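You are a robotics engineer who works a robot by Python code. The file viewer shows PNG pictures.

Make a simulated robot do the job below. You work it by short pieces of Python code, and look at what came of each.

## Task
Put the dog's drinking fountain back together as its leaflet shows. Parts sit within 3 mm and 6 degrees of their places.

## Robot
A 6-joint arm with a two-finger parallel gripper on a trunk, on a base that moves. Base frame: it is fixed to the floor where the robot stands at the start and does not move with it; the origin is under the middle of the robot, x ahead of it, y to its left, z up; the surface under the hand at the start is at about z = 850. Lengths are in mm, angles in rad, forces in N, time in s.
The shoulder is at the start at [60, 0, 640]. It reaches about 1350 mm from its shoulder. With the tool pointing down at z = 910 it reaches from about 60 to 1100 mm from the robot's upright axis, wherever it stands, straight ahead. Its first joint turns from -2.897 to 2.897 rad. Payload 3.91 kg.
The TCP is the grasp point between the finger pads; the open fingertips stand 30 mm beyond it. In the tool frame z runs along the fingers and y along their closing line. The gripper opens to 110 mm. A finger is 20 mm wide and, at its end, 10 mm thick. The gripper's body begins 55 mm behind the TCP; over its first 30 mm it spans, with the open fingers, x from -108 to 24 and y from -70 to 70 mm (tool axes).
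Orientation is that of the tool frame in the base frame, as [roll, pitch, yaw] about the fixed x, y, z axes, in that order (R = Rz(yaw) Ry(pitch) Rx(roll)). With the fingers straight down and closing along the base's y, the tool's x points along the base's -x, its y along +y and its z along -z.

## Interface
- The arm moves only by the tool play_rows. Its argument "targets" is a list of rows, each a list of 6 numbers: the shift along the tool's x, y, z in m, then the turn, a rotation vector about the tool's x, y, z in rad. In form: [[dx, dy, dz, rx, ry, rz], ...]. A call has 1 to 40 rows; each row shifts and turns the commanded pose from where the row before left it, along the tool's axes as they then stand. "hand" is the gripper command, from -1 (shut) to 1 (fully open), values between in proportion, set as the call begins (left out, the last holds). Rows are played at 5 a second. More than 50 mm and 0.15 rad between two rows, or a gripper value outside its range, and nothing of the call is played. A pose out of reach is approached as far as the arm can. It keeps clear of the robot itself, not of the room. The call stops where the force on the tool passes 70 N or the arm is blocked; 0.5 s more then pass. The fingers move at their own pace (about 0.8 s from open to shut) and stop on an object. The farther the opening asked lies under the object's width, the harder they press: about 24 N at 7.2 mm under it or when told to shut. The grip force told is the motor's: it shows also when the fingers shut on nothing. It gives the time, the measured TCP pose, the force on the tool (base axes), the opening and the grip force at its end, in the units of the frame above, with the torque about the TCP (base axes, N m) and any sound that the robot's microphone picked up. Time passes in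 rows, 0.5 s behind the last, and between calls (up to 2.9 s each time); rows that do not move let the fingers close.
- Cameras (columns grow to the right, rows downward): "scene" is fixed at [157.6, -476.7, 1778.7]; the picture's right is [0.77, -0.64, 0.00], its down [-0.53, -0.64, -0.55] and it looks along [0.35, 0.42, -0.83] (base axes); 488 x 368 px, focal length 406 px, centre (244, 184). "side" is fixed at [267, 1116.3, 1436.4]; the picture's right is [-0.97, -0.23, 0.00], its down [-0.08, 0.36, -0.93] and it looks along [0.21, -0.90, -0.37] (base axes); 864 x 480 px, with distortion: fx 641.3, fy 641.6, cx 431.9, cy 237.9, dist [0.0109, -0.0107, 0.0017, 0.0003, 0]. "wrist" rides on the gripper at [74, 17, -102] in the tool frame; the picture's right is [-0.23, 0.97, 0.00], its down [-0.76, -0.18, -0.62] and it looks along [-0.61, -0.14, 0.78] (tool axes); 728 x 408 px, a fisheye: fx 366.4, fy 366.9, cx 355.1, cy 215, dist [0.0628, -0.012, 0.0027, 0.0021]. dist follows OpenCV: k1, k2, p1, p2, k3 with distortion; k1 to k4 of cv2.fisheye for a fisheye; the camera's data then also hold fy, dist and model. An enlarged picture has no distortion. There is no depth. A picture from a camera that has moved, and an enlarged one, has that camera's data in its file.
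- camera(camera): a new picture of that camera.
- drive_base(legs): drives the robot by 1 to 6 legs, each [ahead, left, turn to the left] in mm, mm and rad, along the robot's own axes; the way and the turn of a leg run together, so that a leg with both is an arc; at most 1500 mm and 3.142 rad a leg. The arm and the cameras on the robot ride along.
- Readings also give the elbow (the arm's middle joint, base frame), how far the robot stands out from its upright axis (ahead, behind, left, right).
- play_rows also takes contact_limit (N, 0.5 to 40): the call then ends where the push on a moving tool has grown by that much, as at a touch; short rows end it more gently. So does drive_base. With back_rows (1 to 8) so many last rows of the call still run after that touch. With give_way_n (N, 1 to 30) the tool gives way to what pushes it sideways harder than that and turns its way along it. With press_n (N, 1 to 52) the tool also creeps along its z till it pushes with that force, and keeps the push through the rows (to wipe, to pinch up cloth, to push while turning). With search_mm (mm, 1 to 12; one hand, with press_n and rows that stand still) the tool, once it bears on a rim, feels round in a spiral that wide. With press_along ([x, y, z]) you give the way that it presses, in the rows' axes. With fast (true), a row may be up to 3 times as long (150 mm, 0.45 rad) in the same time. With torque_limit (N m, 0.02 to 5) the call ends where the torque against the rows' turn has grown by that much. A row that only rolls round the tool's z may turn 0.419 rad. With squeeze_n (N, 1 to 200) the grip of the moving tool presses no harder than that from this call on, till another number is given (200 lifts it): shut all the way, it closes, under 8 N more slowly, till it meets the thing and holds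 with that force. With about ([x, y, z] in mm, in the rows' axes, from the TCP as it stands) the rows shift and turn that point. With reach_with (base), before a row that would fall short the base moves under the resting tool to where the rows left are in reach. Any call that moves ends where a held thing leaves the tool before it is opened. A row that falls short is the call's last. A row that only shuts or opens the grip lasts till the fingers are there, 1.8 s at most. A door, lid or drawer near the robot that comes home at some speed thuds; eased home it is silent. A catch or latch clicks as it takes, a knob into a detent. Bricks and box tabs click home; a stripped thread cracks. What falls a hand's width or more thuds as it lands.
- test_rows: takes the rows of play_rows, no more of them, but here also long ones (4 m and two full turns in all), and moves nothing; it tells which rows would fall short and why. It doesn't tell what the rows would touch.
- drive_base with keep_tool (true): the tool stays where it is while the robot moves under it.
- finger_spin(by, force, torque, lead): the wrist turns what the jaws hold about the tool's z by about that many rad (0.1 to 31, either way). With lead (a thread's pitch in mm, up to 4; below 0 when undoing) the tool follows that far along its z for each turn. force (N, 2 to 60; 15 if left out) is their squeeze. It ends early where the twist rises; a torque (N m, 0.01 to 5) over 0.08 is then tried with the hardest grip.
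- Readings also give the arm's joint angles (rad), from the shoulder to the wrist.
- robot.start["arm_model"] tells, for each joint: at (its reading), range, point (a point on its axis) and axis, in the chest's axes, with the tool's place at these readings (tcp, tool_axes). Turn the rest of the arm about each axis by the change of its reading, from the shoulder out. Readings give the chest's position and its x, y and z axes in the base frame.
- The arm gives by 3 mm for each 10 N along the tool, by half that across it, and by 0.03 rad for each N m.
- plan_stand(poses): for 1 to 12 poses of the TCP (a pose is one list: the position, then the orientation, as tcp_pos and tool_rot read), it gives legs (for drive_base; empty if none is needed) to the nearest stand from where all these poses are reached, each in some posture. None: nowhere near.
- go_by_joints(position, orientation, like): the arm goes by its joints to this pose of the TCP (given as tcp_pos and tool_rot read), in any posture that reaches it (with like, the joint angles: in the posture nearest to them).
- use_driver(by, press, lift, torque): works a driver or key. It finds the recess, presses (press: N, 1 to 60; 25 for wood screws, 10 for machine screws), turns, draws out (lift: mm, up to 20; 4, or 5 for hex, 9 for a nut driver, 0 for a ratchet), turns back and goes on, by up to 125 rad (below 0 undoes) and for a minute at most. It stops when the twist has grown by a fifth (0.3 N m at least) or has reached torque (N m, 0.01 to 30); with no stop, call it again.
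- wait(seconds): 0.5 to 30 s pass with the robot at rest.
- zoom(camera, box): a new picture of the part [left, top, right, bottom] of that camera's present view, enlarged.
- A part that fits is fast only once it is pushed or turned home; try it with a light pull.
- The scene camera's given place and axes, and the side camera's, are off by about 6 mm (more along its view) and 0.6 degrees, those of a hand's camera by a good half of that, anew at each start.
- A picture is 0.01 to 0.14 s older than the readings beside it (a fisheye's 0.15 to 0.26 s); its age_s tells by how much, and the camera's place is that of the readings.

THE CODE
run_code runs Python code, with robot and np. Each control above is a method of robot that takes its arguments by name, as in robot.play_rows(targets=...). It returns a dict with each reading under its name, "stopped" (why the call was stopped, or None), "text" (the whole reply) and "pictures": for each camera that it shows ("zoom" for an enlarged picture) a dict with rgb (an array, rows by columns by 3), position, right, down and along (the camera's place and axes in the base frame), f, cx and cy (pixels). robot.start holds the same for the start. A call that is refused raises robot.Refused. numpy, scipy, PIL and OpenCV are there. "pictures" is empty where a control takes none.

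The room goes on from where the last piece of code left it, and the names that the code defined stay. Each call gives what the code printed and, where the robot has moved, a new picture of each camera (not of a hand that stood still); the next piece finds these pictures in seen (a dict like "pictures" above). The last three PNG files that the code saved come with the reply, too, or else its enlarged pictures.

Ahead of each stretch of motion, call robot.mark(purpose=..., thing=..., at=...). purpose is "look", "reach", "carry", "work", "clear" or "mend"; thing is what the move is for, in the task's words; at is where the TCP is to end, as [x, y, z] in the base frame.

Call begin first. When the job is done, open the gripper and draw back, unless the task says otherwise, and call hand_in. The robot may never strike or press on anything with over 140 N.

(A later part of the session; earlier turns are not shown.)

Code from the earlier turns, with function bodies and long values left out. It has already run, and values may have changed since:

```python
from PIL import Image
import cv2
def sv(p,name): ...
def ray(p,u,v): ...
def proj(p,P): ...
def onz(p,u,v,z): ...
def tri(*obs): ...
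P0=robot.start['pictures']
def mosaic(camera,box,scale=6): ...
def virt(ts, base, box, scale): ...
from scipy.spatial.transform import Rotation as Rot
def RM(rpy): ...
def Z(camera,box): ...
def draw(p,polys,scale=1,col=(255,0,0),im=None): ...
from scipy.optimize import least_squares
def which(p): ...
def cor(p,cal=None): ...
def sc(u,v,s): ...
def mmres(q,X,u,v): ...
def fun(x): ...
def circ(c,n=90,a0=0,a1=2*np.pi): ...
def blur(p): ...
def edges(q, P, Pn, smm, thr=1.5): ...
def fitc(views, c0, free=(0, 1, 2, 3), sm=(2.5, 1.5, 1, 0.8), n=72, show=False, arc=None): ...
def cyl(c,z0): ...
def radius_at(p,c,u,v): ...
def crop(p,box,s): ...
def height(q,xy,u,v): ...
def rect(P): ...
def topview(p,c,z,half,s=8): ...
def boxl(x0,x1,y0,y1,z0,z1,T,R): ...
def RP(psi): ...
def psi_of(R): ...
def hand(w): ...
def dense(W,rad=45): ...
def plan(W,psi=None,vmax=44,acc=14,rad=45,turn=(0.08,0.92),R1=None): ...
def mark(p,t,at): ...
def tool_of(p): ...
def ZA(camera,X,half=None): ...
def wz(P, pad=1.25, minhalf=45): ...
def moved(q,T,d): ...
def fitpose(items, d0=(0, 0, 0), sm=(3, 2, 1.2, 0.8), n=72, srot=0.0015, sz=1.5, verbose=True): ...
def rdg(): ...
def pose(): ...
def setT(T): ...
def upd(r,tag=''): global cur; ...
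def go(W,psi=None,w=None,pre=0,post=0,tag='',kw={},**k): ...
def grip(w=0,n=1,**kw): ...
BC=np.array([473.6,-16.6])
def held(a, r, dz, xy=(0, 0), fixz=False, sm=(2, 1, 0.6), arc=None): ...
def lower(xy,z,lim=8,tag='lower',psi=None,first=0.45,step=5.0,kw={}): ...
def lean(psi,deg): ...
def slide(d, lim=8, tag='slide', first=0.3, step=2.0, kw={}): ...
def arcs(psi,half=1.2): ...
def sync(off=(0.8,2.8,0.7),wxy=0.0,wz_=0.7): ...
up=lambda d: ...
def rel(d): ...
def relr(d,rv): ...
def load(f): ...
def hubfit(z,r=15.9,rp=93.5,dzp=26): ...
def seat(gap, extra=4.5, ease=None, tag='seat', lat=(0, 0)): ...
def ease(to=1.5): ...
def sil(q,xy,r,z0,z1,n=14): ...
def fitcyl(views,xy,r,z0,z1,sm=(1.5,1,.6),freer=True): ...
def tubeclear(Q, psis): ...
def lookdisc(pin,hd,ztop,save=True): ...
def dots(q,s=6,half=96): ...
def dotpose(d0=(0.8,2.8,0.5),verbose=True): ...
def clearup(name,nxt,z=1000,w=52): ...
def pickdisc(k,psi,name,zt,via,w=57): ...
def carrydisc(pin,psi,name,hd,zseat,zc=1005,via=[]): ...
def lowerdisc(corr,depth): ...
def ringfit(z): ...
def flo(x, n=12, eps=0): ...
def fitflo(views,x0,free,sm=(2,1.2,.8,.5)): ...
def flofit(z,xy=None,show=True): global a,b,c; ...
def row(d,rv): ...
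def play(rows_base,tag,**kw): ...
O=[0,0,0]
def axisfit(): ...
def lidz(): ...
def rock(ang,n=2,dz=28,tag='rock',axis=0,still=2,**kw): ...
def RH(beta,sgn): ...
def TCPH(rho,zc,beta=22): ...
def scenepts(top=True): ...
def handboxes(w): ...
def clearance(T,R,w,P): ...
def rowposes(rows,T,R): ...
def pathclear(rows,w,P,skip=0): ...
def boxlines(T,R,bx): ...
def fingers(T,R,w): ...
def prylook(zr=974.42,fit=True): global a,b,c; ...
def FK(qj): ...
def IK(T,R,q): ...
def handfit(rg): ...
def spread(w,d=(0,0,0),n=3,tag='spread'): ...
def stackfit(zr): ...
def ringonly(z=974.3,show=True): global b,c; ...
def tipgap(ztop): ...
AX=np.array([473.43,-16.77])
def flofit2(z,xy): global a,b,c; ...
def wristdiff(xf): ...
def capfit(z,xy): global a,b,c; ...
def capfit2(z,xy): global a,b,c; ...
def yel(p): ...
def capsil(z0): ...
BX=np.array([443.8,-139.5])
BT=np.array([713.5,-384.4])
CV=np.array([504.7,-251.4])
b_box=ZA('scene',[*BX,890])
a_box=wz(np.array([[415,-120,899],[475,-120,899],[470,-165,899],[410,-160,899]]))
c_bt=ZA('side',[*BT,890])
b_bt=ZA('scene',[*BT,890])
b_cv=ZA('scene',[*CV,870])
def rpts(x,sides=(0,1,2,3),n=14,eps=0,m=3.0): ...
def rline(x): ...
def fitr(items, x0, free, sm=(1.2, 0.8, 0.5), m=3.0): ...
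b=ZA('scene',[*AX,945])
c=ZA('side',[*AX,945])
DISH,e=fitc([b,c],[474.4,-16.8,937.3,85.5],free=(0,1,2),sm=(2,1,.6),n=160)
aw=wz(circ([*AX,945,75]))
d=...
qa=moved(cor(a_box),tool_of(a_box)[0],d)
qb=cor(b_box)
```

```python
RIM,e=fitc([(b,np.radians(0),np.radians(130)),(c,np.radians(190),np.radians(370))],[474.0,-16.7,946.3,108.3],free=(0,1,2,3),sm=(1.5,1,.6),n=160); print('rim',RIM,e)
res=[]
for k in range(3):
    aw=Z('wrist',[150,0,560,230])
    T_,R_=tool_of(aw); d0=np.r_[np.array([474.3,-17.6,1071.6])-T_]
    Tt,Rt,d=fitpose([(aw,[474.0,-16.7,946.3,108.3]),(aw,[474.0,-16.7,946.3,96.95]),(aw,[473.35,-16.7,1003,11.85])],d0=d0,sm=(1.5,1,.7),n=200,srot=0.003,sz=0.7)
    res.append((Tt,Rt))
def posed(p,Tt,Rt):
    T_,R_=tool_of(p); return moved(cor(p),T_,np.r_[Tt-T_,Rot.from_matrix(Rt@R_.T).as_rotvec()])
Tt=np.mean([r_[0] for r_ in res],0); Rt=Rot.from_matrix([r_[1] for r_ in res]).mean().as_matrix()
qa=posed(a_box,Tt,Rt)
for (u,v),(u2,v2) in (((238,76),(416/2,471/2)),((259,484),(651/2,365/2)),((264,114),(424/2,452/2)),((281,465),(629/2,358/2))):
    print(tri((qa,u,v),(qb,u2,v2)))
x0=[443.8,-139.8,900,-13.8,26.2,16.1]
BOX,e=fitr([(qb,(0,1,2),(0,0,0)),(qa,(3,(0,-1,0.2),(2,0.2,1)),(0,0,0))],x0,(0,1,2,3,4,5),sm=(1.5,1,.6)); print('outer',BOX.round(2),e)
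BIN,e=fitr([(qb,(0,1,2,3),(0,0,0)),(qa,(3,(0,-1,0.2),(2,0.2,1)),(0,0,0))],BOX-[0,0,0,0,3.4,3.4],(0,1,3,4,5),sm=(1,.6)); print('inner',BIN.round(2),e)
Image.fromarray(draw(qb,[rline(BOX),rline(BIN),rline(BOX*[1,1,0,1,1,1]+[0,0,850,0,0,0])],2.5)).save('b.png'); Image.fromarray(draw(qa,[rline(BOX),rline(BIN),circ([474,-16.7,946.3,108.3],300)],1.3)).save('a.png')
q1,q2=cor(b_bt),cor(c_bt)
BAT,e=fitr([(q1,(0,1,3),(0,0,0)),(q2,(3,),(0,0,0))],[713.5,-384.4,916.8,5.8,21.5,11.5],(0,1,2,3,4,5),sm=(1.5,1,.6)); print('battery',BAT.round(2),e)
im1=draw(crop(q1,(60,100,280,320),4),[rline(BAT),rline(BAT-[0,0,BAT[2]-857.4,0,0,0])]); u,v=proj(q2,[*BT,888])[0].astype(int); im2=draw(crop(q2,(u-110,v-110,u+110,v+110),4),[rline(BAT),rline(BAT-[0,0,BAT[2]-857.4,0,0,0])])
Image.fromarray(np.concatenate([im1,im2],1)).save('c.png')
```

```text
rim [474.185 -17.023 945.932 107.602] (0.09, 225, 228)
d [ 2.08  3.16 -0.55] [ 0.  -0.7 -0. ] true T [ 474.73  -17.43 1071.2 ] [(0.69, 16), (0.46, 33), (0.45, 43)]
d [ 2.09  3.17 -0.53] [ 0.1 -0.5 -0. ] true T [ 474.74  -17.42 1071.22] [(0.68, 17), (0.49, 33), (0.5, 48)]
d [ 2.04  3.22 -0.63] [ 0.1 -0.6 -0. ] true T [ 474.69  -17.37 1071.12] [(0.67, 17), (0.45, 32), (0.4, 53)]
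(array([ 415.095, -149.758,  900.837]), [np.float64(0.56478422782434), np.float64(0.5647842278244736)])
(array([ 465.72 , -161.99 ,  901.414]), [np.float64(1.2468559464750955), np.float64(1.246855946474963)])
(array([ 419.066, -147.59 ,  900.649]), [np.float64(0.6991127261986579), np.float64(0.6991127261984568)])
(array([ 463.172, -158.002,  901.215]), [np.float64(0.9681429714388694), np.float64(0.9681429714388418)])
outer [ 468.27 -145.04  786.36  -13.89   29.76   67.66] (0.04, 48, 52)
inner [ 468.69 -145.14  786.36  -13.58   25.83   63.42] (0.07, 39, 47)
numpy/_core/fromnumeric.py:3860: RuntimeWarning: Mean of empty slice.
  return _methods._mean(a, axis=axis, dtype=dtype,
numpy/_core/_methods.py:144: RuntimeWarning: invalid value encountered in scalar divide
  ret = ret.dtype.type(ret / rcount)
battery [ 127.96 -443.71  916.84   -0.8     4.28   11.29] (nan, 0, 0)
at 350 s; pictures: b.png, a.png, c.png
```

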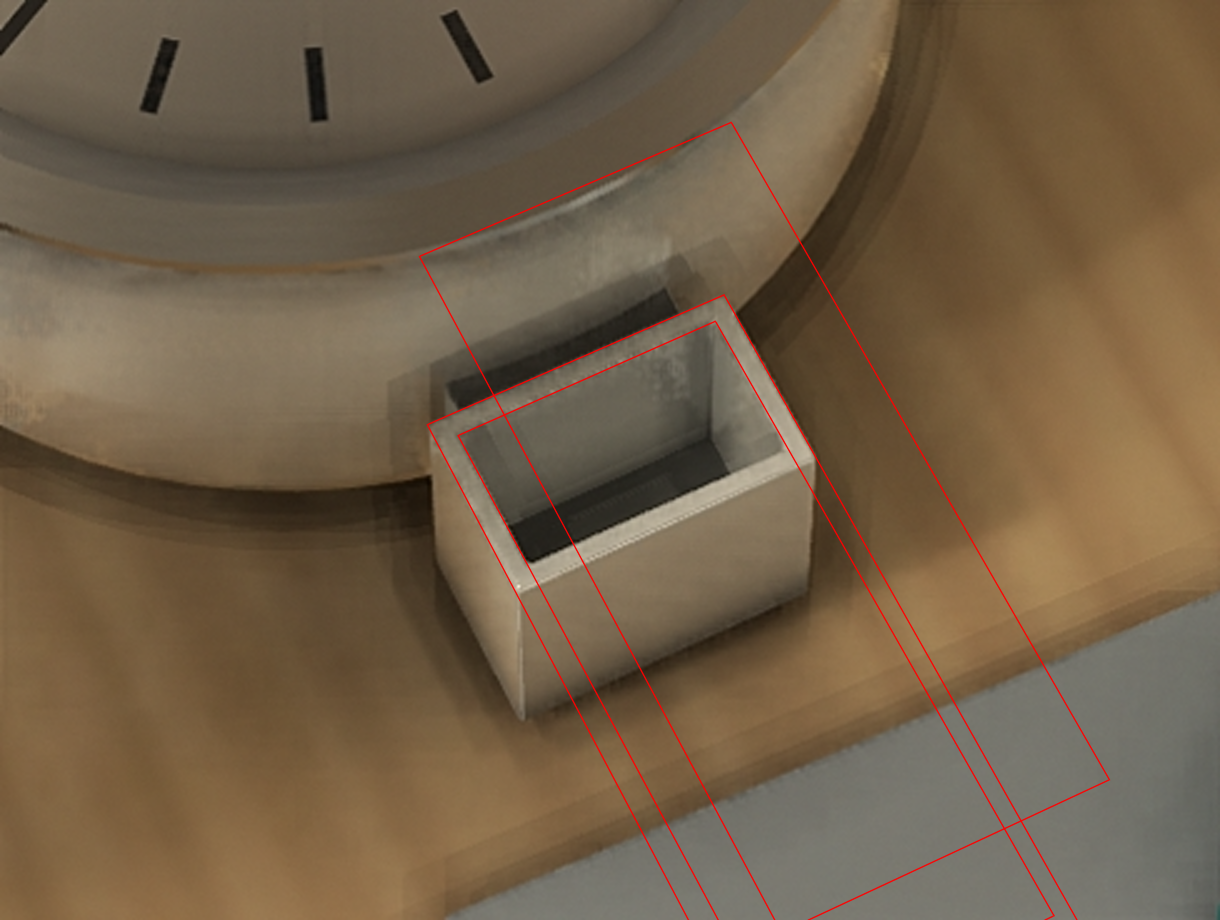

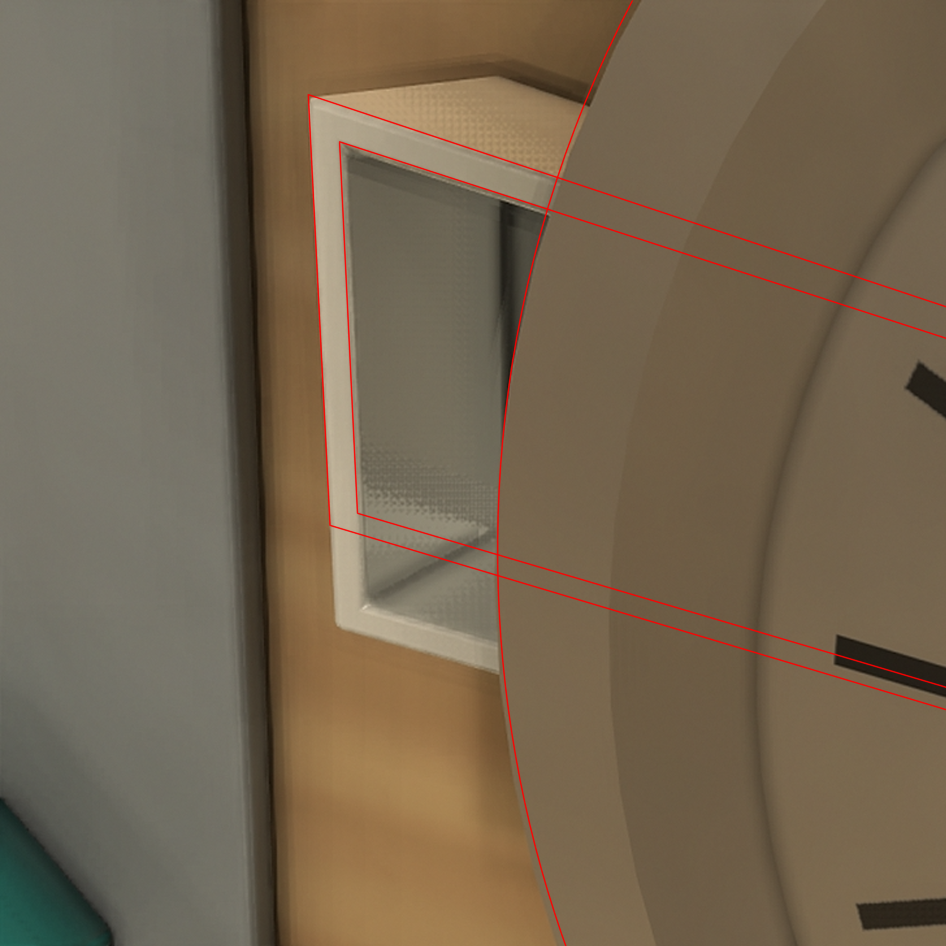

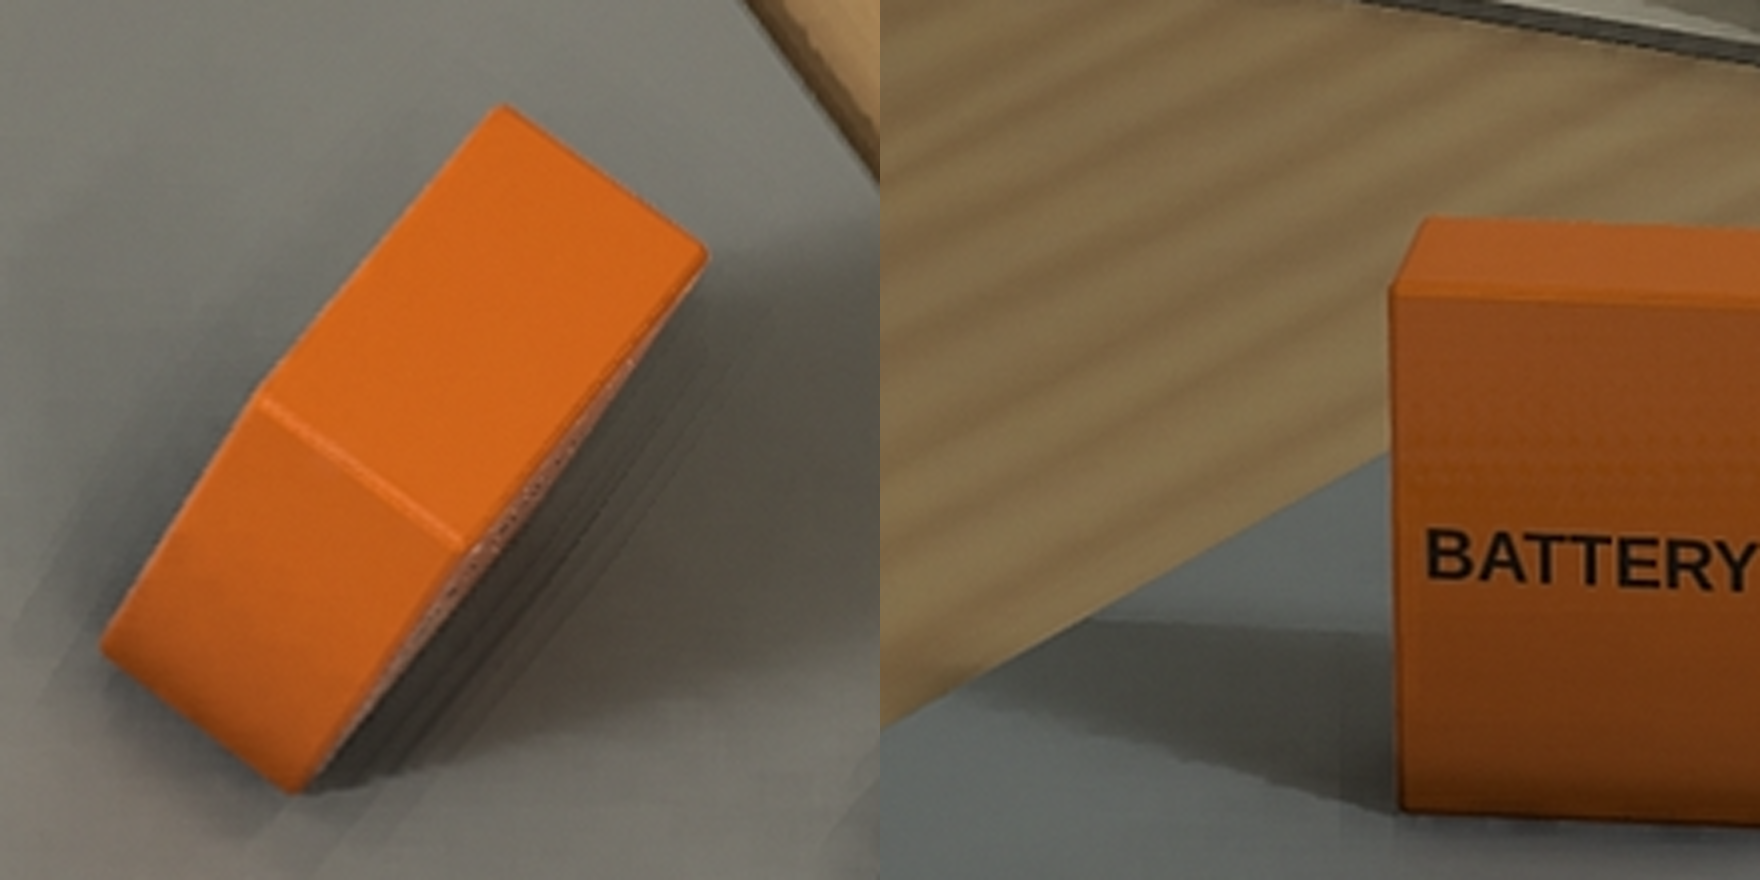

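```python
P=[onz(q1,60+u/4,100+v/4,916.8) for u,v in ((503,103),(711,252),(462,548),(258,398))]
print(rect(P)); print(BT)
s0=robot.start['pictures']['scene']['rgb']; s1=robot.camera(camera='scene')['pictures']['scene']['rgb']
Image.fromarray(cv2.resize(np.concatenate([s0[190:320,230:440],s1[190:320,230:440]],0).astype(np.uint8),None,fx=4,fy=4,interpolation=cv2.INTER_CUBIC)).save('a.png')
print(proj(cor(P0['scene']),[*BT,890]), proj(cor(P0['scene']),[*CV,870]))
```

```text
(array([ 677.7, -369.3,  916.8]), np.float64(22.8), np.float64(-83.3), np.float64(42.9), np.float64(-173.6))
[ 713.5 -384.4]
[[402.429 241.51 ]] [[299.123 257.391]]
at 350 s; pictures: a.png
```

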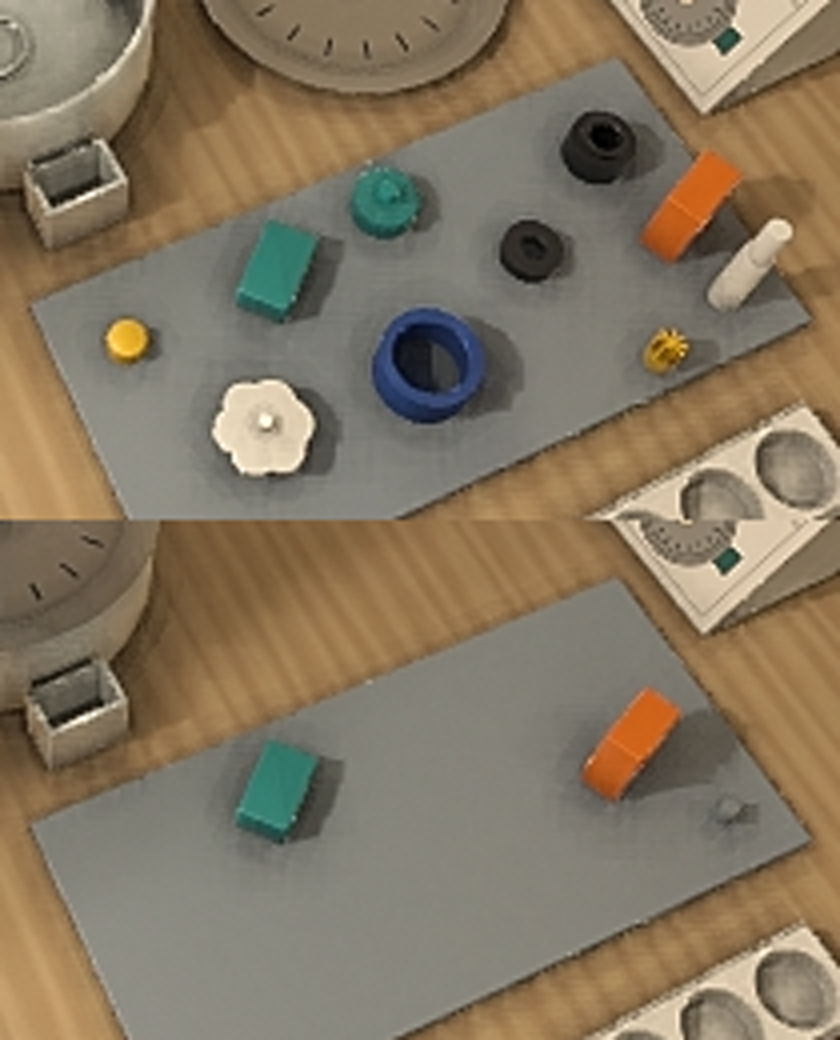

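```python
def fitr(items,x0,free,sm=(1.2,.8,.5),m=3.0,sig=(3,3,2,3,.7,.7)):
    x=np.array(x0,float); x0=x.copy(); free=list(free); sig=np.array(sig,float)[free]
    mod=lambda x,o:x+np.array([0,0,o[0],0,o[1],o[2]])
    for s_ in sm:
        E=[edges(q,rpts(mod(x,o),sd,m=m),rpts(mod(x,o),sd,eps=.1,m=m),s_) for q,sd,o in items]
        def parts(y):
            xx=x.copy(); xx[free]=y
            return np.concatenate([(((proj(q,rpts(mod(xx,o),sd,m=m))-e)*nn).sum(1)/ppm)[ok] for (q,sd,o),(e,nn,ok,ppm) in zip(items,E)])
        fs=max(.12,s_/6)
        def f(y):
            r=parts(y); r=np.sign(r)*fs*np.sqrt(np.log1p((r/fs)**2)); return np.r_[r/0.4,(y-x0[free])/sig]
        r=least_squares(f,x[free]); x[free]=r.x; rr=parts(r.x)
    return x,(round(float(np.median(np.abs(rr))),2),int((np.abs(rr)<.3).sum()),len(rr))
BT=np.array([677.7,-369.3]); b_bt=ZA('scene',[*BT,890]); c_bt=ZA('side',[*BT,890]); q1,q2=cor(b_bt),cor(c_bt)
BAT,e=fitr([(q1,(0,1),(-.3,0,0)),(q1,(2,),(-59.4,0,0)),(q2,(3,),(-.3,0,0)),(q2,(1,),(-59.4,0,0)),(q2,(0,2),(-.3,0,0))],[*BT,916.8,6.5,21.5,11.5],(0,1,2,3,4,5),sm=(1.5,1,.6)); print('battery',BAT.round(2),e)
BATb=BAT-[0,0,59.4,0,0,0]
im1=draw(crop(q1,(134,74,354,294),3),[rline(BAT),rline(BATb)]); im2=draw(crop(q2,(322,130,542,350),3),[rline(BAT),rline(BATb)])
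Image.fromarray(np.concatenate([im1,im2],1)).save('c.png')
BOX,e=fitr([(qb,(0,1,2),(0,0,0)),(qb,(3,),(0,0,0))],[443.6,-140.0,900.5,-13.8,26.1,16.1],(0,1,3,4,5),sm=(1.2,.8,.5)); print('outer',BOX.round(2),e)
BIN,e=fitr([(qb,(0,1,2,3),(0,0,0))],BOX-[0,0,0,0,3.4,3.4],(0,1,3,4,5),sm=(.8,.5)); print('inner',BIN.round(2),e)
print('bottom z',height(qb,rline(BOX)[2][:2],419/2,576/2),height(qb,rline(BOX)[3][:2],647/2,473/2),'floor',height(qb,rline(BIN)[0][:2],569/2,351/2))
v=BOX[:2]-BC; print('radial',np.linalg.norm(v),np.degrees(np.arctan2(v[1],v[0])))
Image.fromarray(draw(qb,[rline(BOX),rline(BIN),rline(BOX*[1,1,0,1,1,1]+[0,0,850,0,0,0])],2.5)).save('b.png')
q3=cor(b_cv)
CVR,e=fitr([(q3,(0,1),(-.5,0,0)),(q3,(2,3),(-21.6,0,0))],[*CV,879,24.4,25.5,15.5],(0,1,3,4,5),sm=(1.5,1,.6),m=5); print('cover',CVR.round(2),e)
Image.fromarray(draw(crop(q3,(134,74,354,294),4),[rline(CVR),rline(CVR-[0,0,21.6,0,0,0])])).save('a.png')
```

```text
battery [ 677.63 -368.77  917.24    6.51   21.37   11.46] (0.08, 84, 98)
outer [ 443.05 -140.11  900.5   -13.69   26.34   16.29] (0.04, 54, 56)
inner [ 443.13 -140.16  900.5   -13.87   22.73   12.57] (0.04, 53, 56)
bottom z (np.float64(852.3643262229921), array([-2.208,  0.046])) (np.float64(851.4619505283875), array([-0.892, -0.064])) floor (np.float64(858.5263762192071), array([-0.834, -0.033]))
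radial 127.2300667043782 -103.8932605085927
cover [ 504.   -251.61  879.     24.7    25.75   15.79] (0.02, 56, 56)
at 350 s; pictures: c.png, b.png, a.png
```

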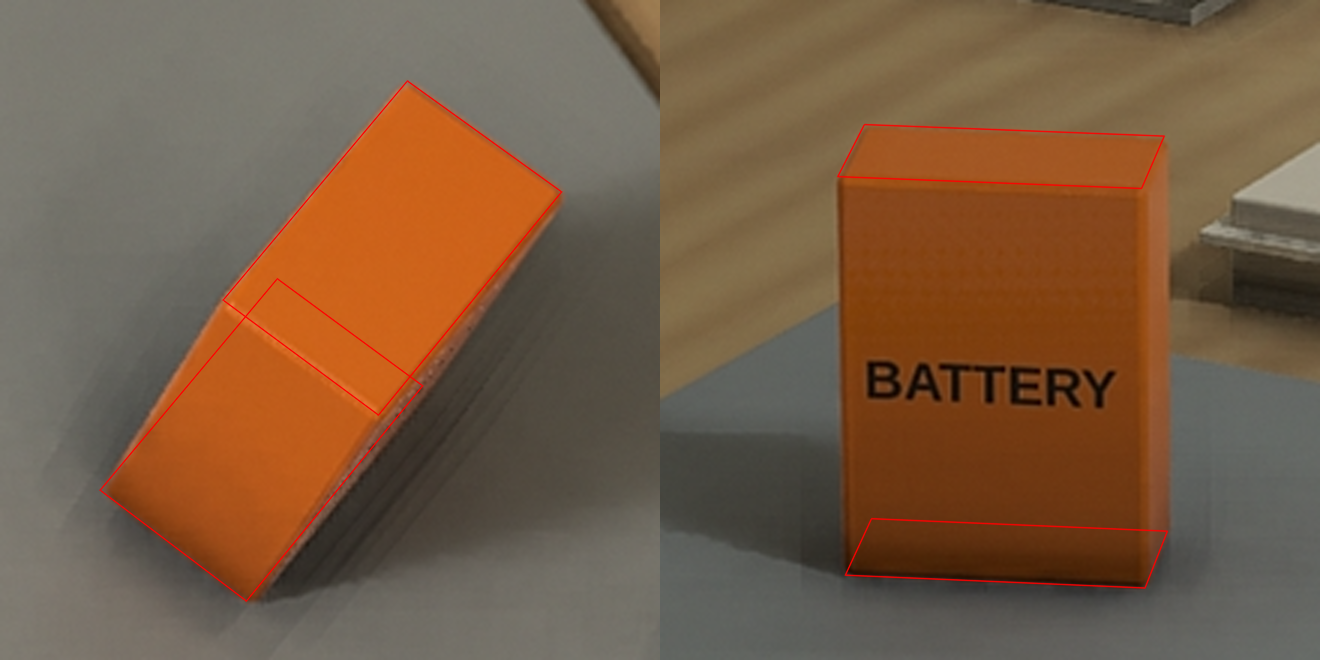

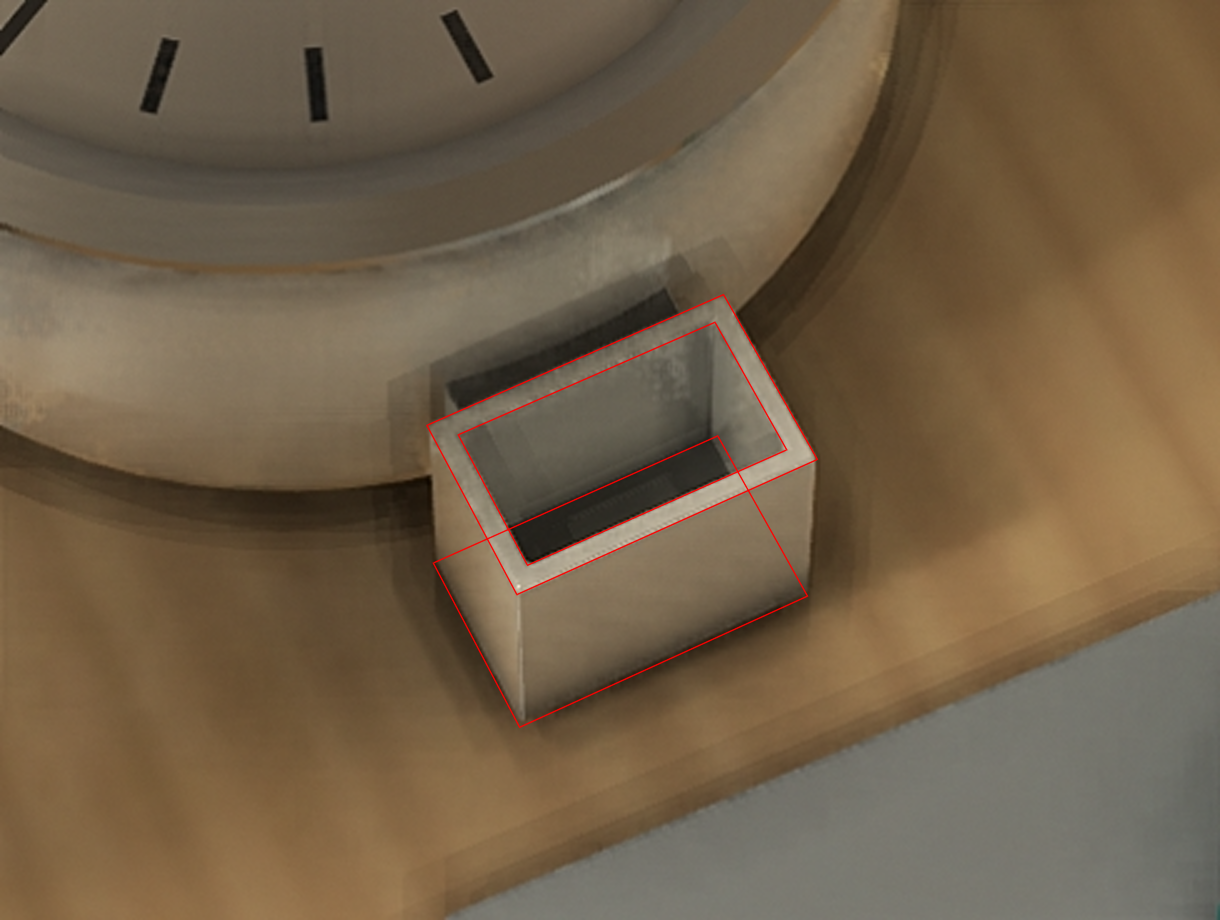

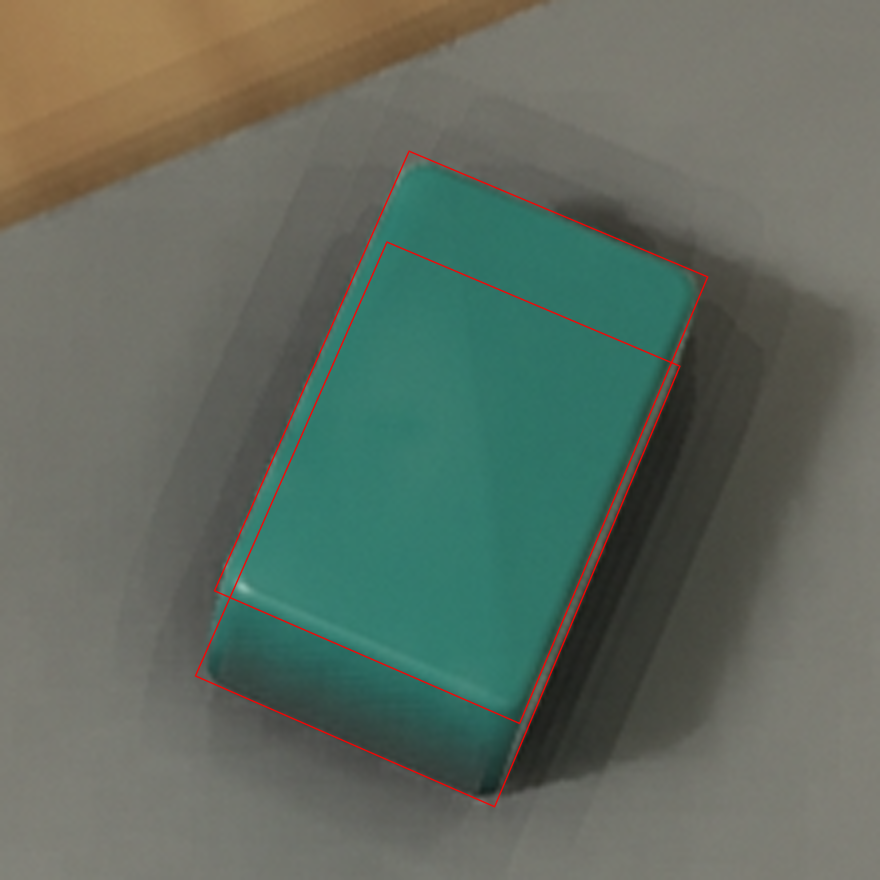

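```python
SP=np.r_[scenepts(),circ([*AX,1016,12],24),circ([*AX,1009,12],24)]
PSB=BAT[3]-90
tgt=[*BAT[:2],935.0]
mark('reach','battery',tgt)
W=[[540,-130,1072],[*BAT[:2],1010],tgt]
rows,Q=plan(W,psi=PSB,rad=60,turn=(0.03,0.78)); print(len(rows),pathclear(rows,62,SP)); print(robot.test_rows(targets=rows)['text'])
go(W,psi=PSB,w=62,post=1,rad=60,turn=(0.03,0.78))
a=wz(np.r_[rline(BAT),rline(BATb)]); A_bat=a; T,R=tool_of(a)
def heldrect(a,hx,hy,dz,xy=(0,0),sides=(0,1,2,3),free=(0,1,2,3),sm=(2,1.2,.8,.5),m=3.0,dyaw=0):
    T,R=tool_of(a); c_=T+R@[xy[0],xy[1],dz]
    x,e=fitr([(cor(a),sides,(0,0,0))],[*c_,psi_of(R)+90+dyaw,hx,hy],free,sm=sm,m=m,sig=(4,4,2,3,.5,.5))
    o=R.T@(x[:3]-T); print('in tool',o.round(2),'yaw rel %.2f'%(x[3]-psi_of(R)-90),x[4:].round(2),e); return x,o
x,o=heldrect(a,21.6,11.7,18.5)
Image.fromarray(draw(cor(a),[rline(x)],1.3)).save('a.png')
```

```text
22 {'tipA': np.float64(25.4), 'tipB': np.float64(34.2), 'finA': np.float64(53.9), 'finB': np.float64(58.5), 'body': np.float64(108.8), 'housing': np.float64(106.5), 'cam': np.float64(134.6), 'wrist': np.float64(185.5)}
every row is in reach
 t 354.9 rd [ 676.8 -372.3  932.6] psi -83.5 tilt [0.001 0.001] F [0.7, 0.1, 0.3] M [0.02, 0.03, -0.01] w 62.7 gf 0.0 STOP: None []
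   est [ 677.63 -368.77  935.  ] est-rd [0.83 3.53 2.4 ]
in tool [-0.08  0.3  16.46] yaw rel 0.35 [21.6 11.7] (0.03, 51, 54)
at 355 s; pictures: scene, wrist, side, a.png
```

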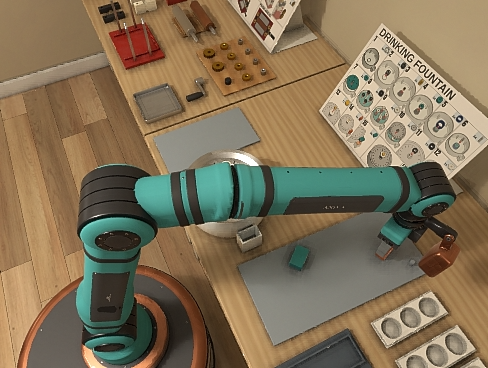

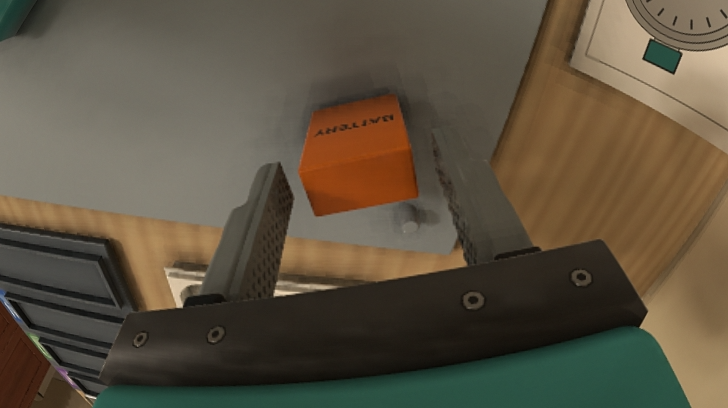

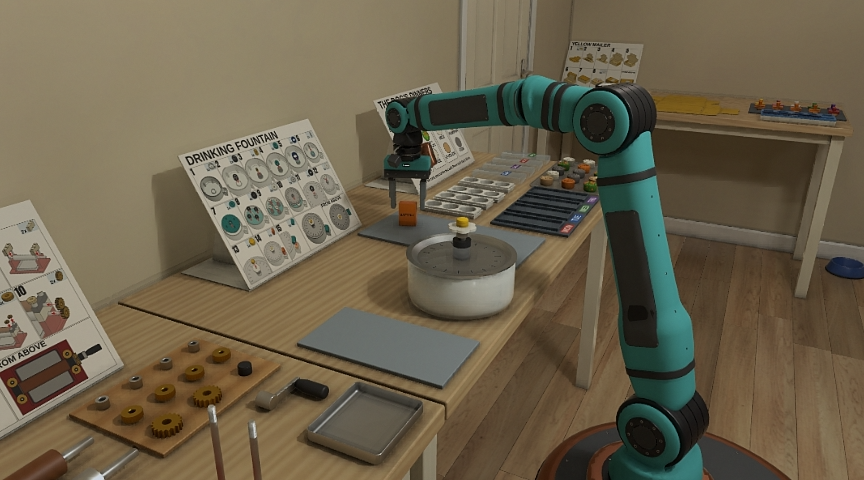

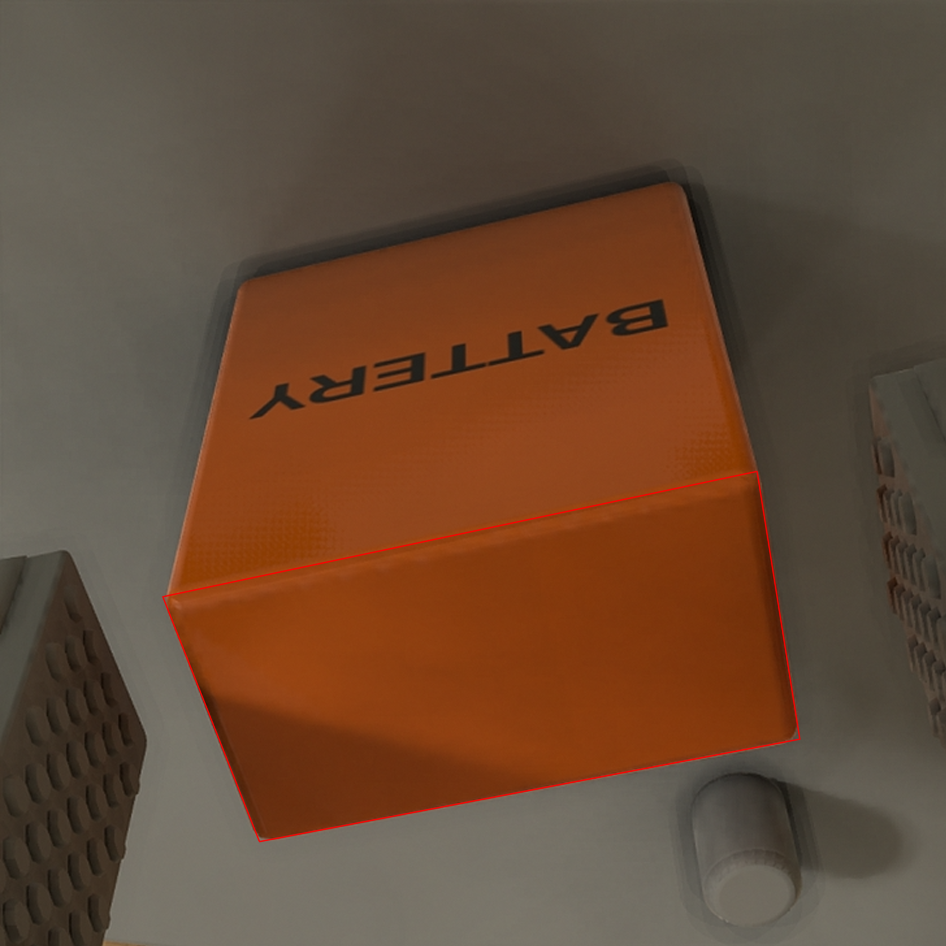

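```python
from PIL import Image
for c in ['scene','side','wrist']:
    p=robot.camera(camera=c)['pictures'][c]
    Image.fromarray(p['rgb']).save(f'/tmp/{c}.png')
print(rdg())
```

```text
(array([ 676.8, -372.3,  932.6]), array([[-0.114,  0.993,  0.   ],
       [ 0.993,  0.114,  0.001],
       [ 0.001,  0.001, -1.   ]]))
at 355 s; pictures: scene.png, side.png, wrist.png
```

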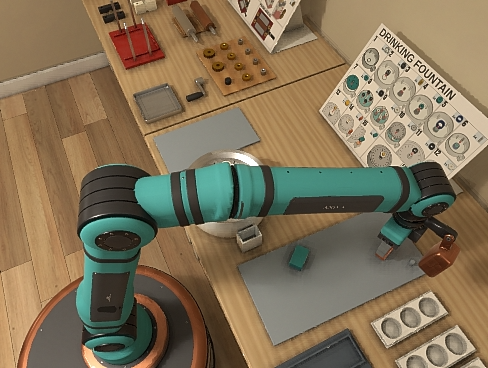

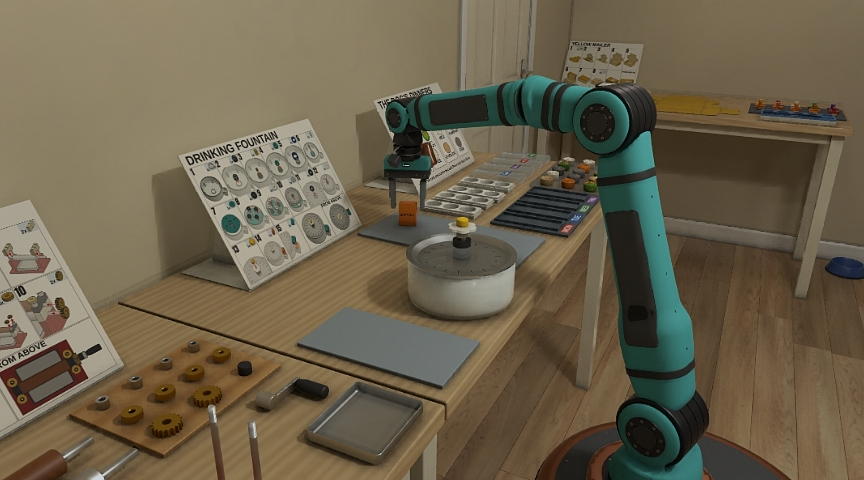

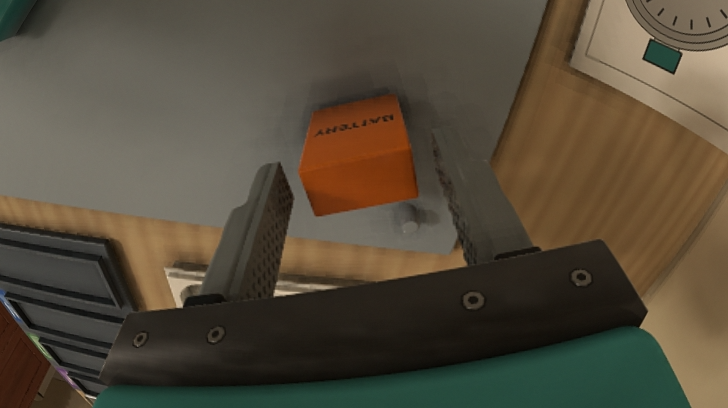

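```python
a=Z('side',[225,215,335,285]); sv(a,'/tmp/a.png')
b=Z('scene',[325,95,406,170]); sv(b,'/tmp/b.png')
c=Z('wrist',[280,80,460,260]); sv(c,'/tmp/c.png')
```

```text
at 355 s; pictures: a.png, b.png, c.png
```

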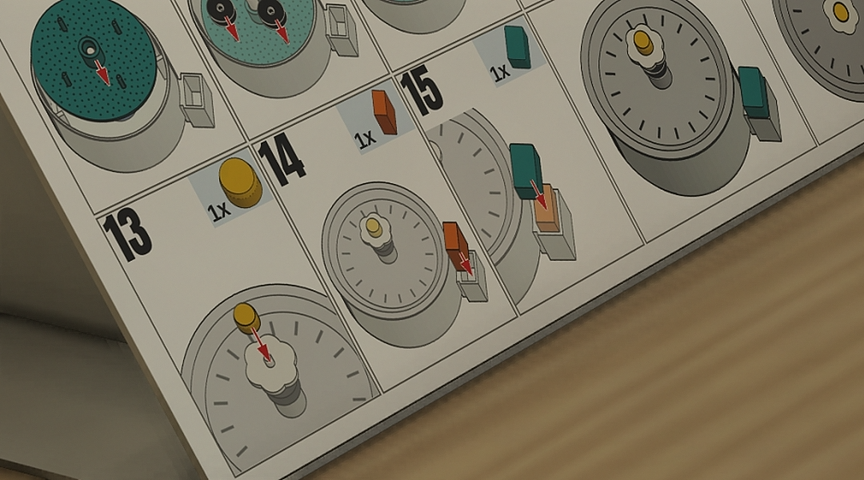

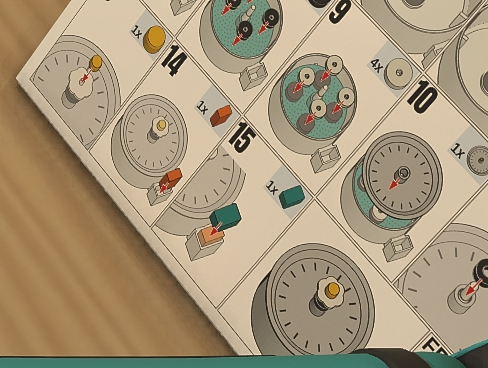

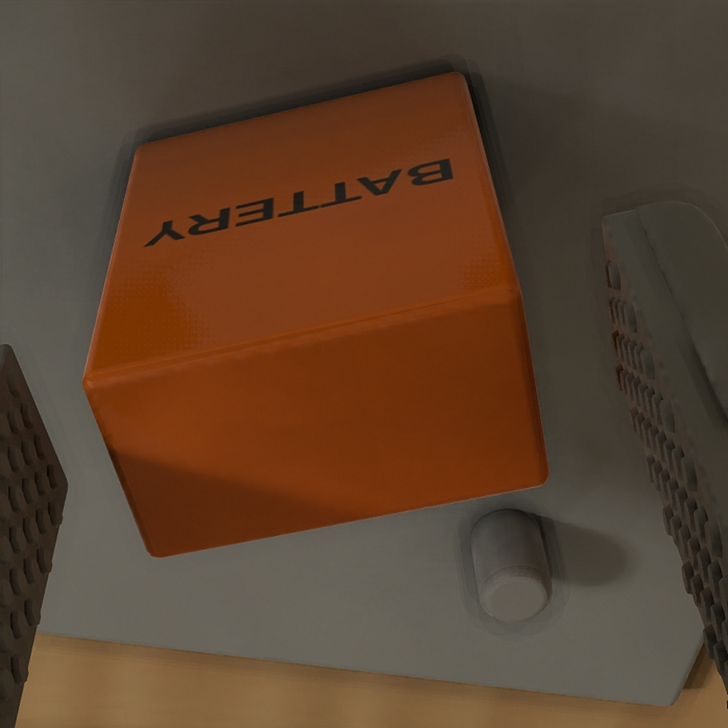

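```python
a=ZA('scene',np.array([[677.6,-368.8,890]])); sv(a,'/tmp/a.png')
b=ZA('scene',np.array([[443,-140,890]])); sv(b,'/tmp/b.png')
print(SP.shape, SP.min(0),SP.max(0))
```

```text
(2330, 3) [ 365.151 -125.065  860.   ] [ 581.73    91.525 1016.   ]
at 355 s; pictures: a.png, b.png
```

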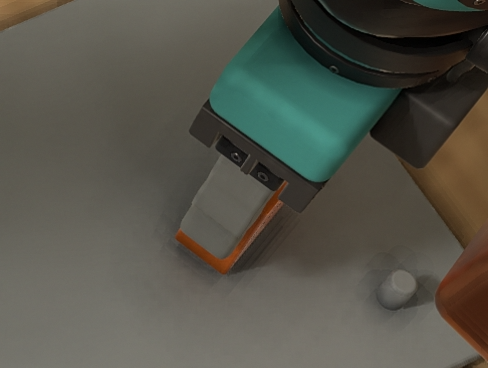

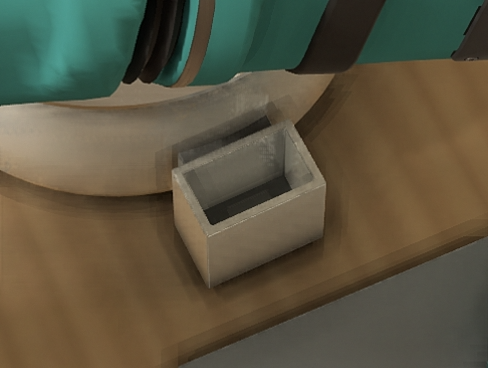

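```python
setT([677.63,-368.77,933.3])
r=grip(0,n=2)
a=wz(np.array(rline([677.6,-368.8,917.2,6.5,21.7,11.7])).tolist()+[[677.6,-357,860]]) if False else Z('wrist',[280,80,460,260])
x,o=heldrect(a,21.37,11.46,16.4)
Image.fromarray(draw(cor(a),[rline(x)])).save('/tmp/a.png')
```

```text
grip t 355.9 rd [ 677.4 -372.4  933.8] psi -83.5 tilt [0.    0.003] F [-0.5, 0.9, 1.8] M [0.0, 0.0, 0.0] w 43.6 gf 23.7 STOP: None ['mean force: [0.01, 0.43, 0.92]']
in tool [-0.57  0.13 17.12] yaw rel 0.40 [21.37 11.46] (0.05, 53, 55)
at 356 s; pictures: scene, wrist, side, a.png
```

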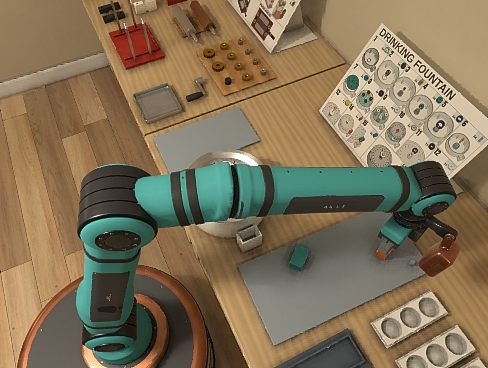

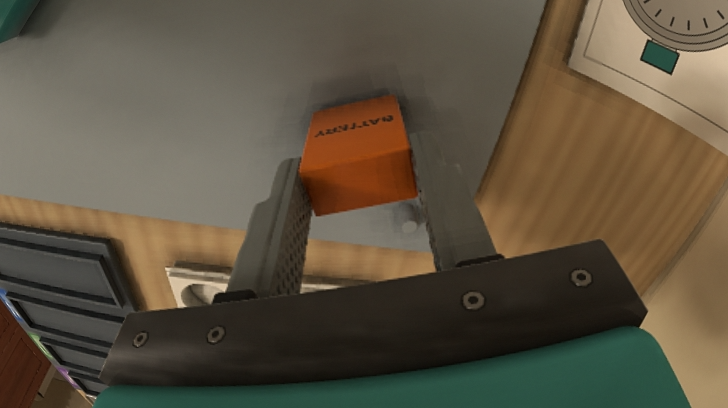

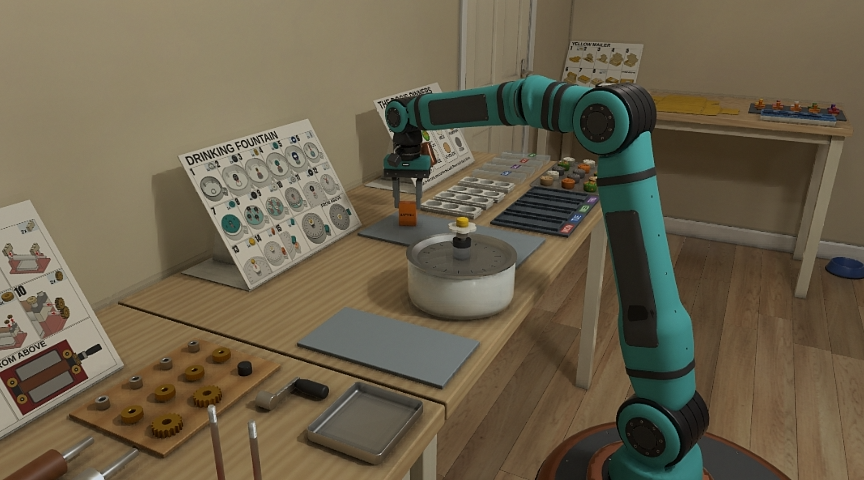

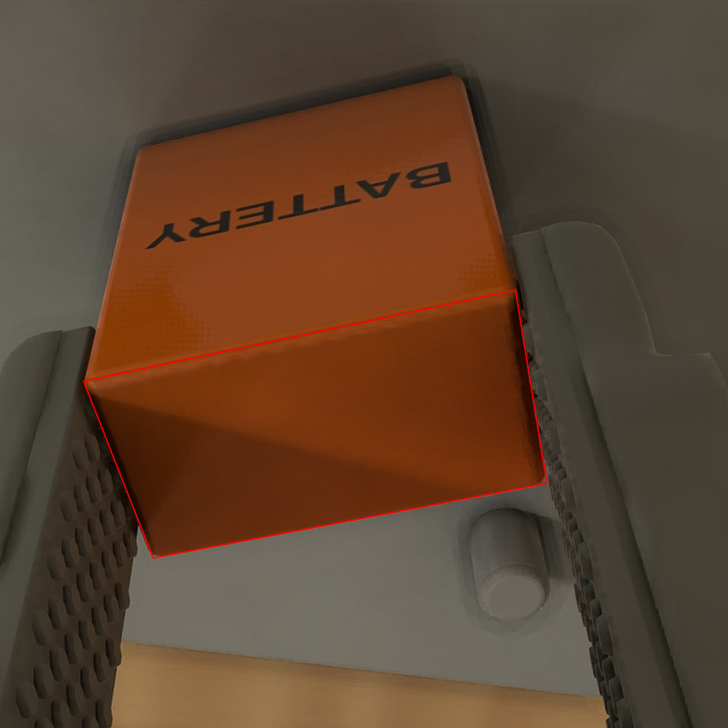

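```python
setT([677.9,-368.9,934.5])
PSX=-103.8
Tb=np.array([443.1,-140.1,0.])
# battery offset in tool
ob=np.array([-0.3,0.1,0]); Rb=RP(PSX-0.0)
xy=Tb[:2]-(Rb@ob)[:2]
zh=900.5+77.1+5
u=np.array([np.cos(np.radians(-60)),np.sin(np.radians(-60))])
W=[[677.9,-368.9,975],[*(xy+u*50),zh+8],[*xy,zh+6],[*xy,zh]]
rows,Q=plan(W,PSX,rad=35,turn=(0.15,0.8))
print(len(rows),Q.round(0).tolist())
print(pathclear(rows,44,SP))
print(clearance(np.array([*xy,935.]),Rb,62,SP))
print(robot.test_rows(targets=rows)['text'][:300])
```

```text
12 [[678.0, -369.0, 934.0], [678.0, -369.0, 942.0], [675.0, -367.0, 960.0], [656.0, -350.0, 976.0], [626.0, -323.0, 979.0], [595.0, -295.0, 981.0], [564.0, -268.0, 983.0], [533.0, -241.0, 986.0], [503.0, -214.0, 988.0], [473.0, -186.0, 990.0], [455.0, -160.0, 990.0], [445.0, -143.0, 987.0], [443.0, -140.0, 983.0]]
{'tipA': np.float64(12.4), 'tipB': np.float64(12.4), 'finA': np.float64(36.3), 'finB': np.float64(36.3), 'body': np.float64(81.0), 'housing': np.float64(111.0), 'cam': np.float64(48.9), 'wrist': np.float64(113.6)}
{'tipA': np.float64(15.842512838367137), 'tipB': np.float64(15.920093892230023), 'finA': np.float64(11.5076164660164), 'finB': np.float64(11.54213207037133), 'body': np.float64(42.39999999999998), 'housing': np.float64(87.87485814594127), 'cam': np.float64(13.0), 'wrist': np.float64(76.68126086074045)}
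every row is in reach
at 356 s; pictures: scene, wrist, side
```

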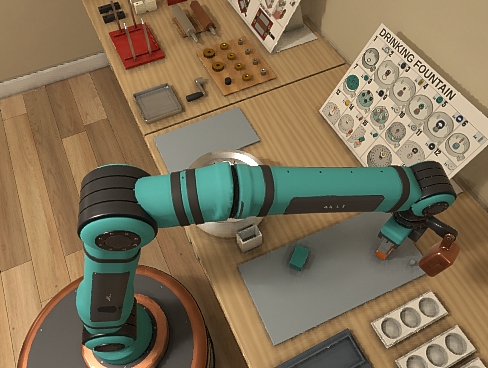

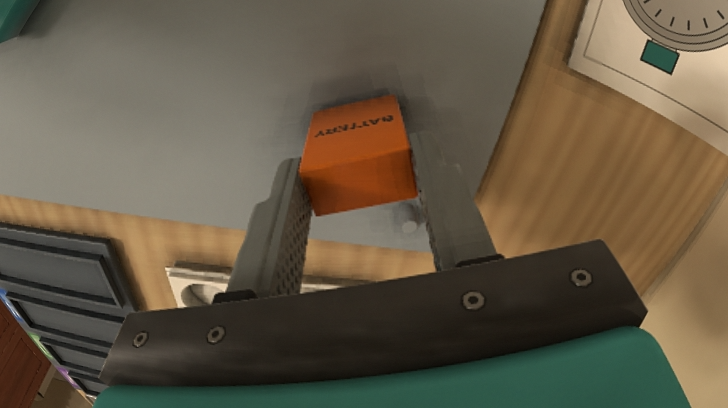

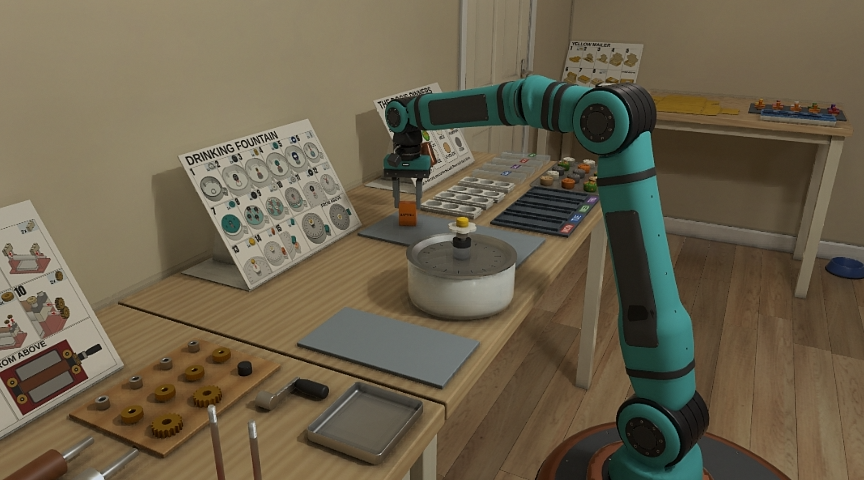

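```python
u=np.array([np.cos(np.radians(-80)),np.sin(np.radians(-80))])
W=[[677.9,-368.9,978],[*(xy+u*52),zh+5]]
mark('carry','battery',[*xy,935.5])
r=go(W,PSX,rad=35,turn=(0.15,0.9),post=1)
sync()
a=wz(np.r_[rline(BOX),rline([443.1,-140.1,870,-13.8,26,16])],pad=1.5); 
print(tool_of(a)[0])
Image.fromarray(draw(cor(a),[rline(BOX),rline(BIN)])).save('/tmp/a.png')
```

```text
t 359.1 rd [ 450.8 -192.6  987.4] psi -103.9 tilt [0.003 0.001] F [-0.6, -0.5, -0.8] M [0.01, -0.01, 0.0] w 43.6 gf 23.4 STOP: None []
   est [ 452.1  -190.99  987.6 ] est-rd [1.3  1.61 0.2 ]
   sync diff [0.3  2.46 0.95]
[ 452.401 -190.063  988.308]
at 359 s; pictures: scene, wrist, side, a.png
```

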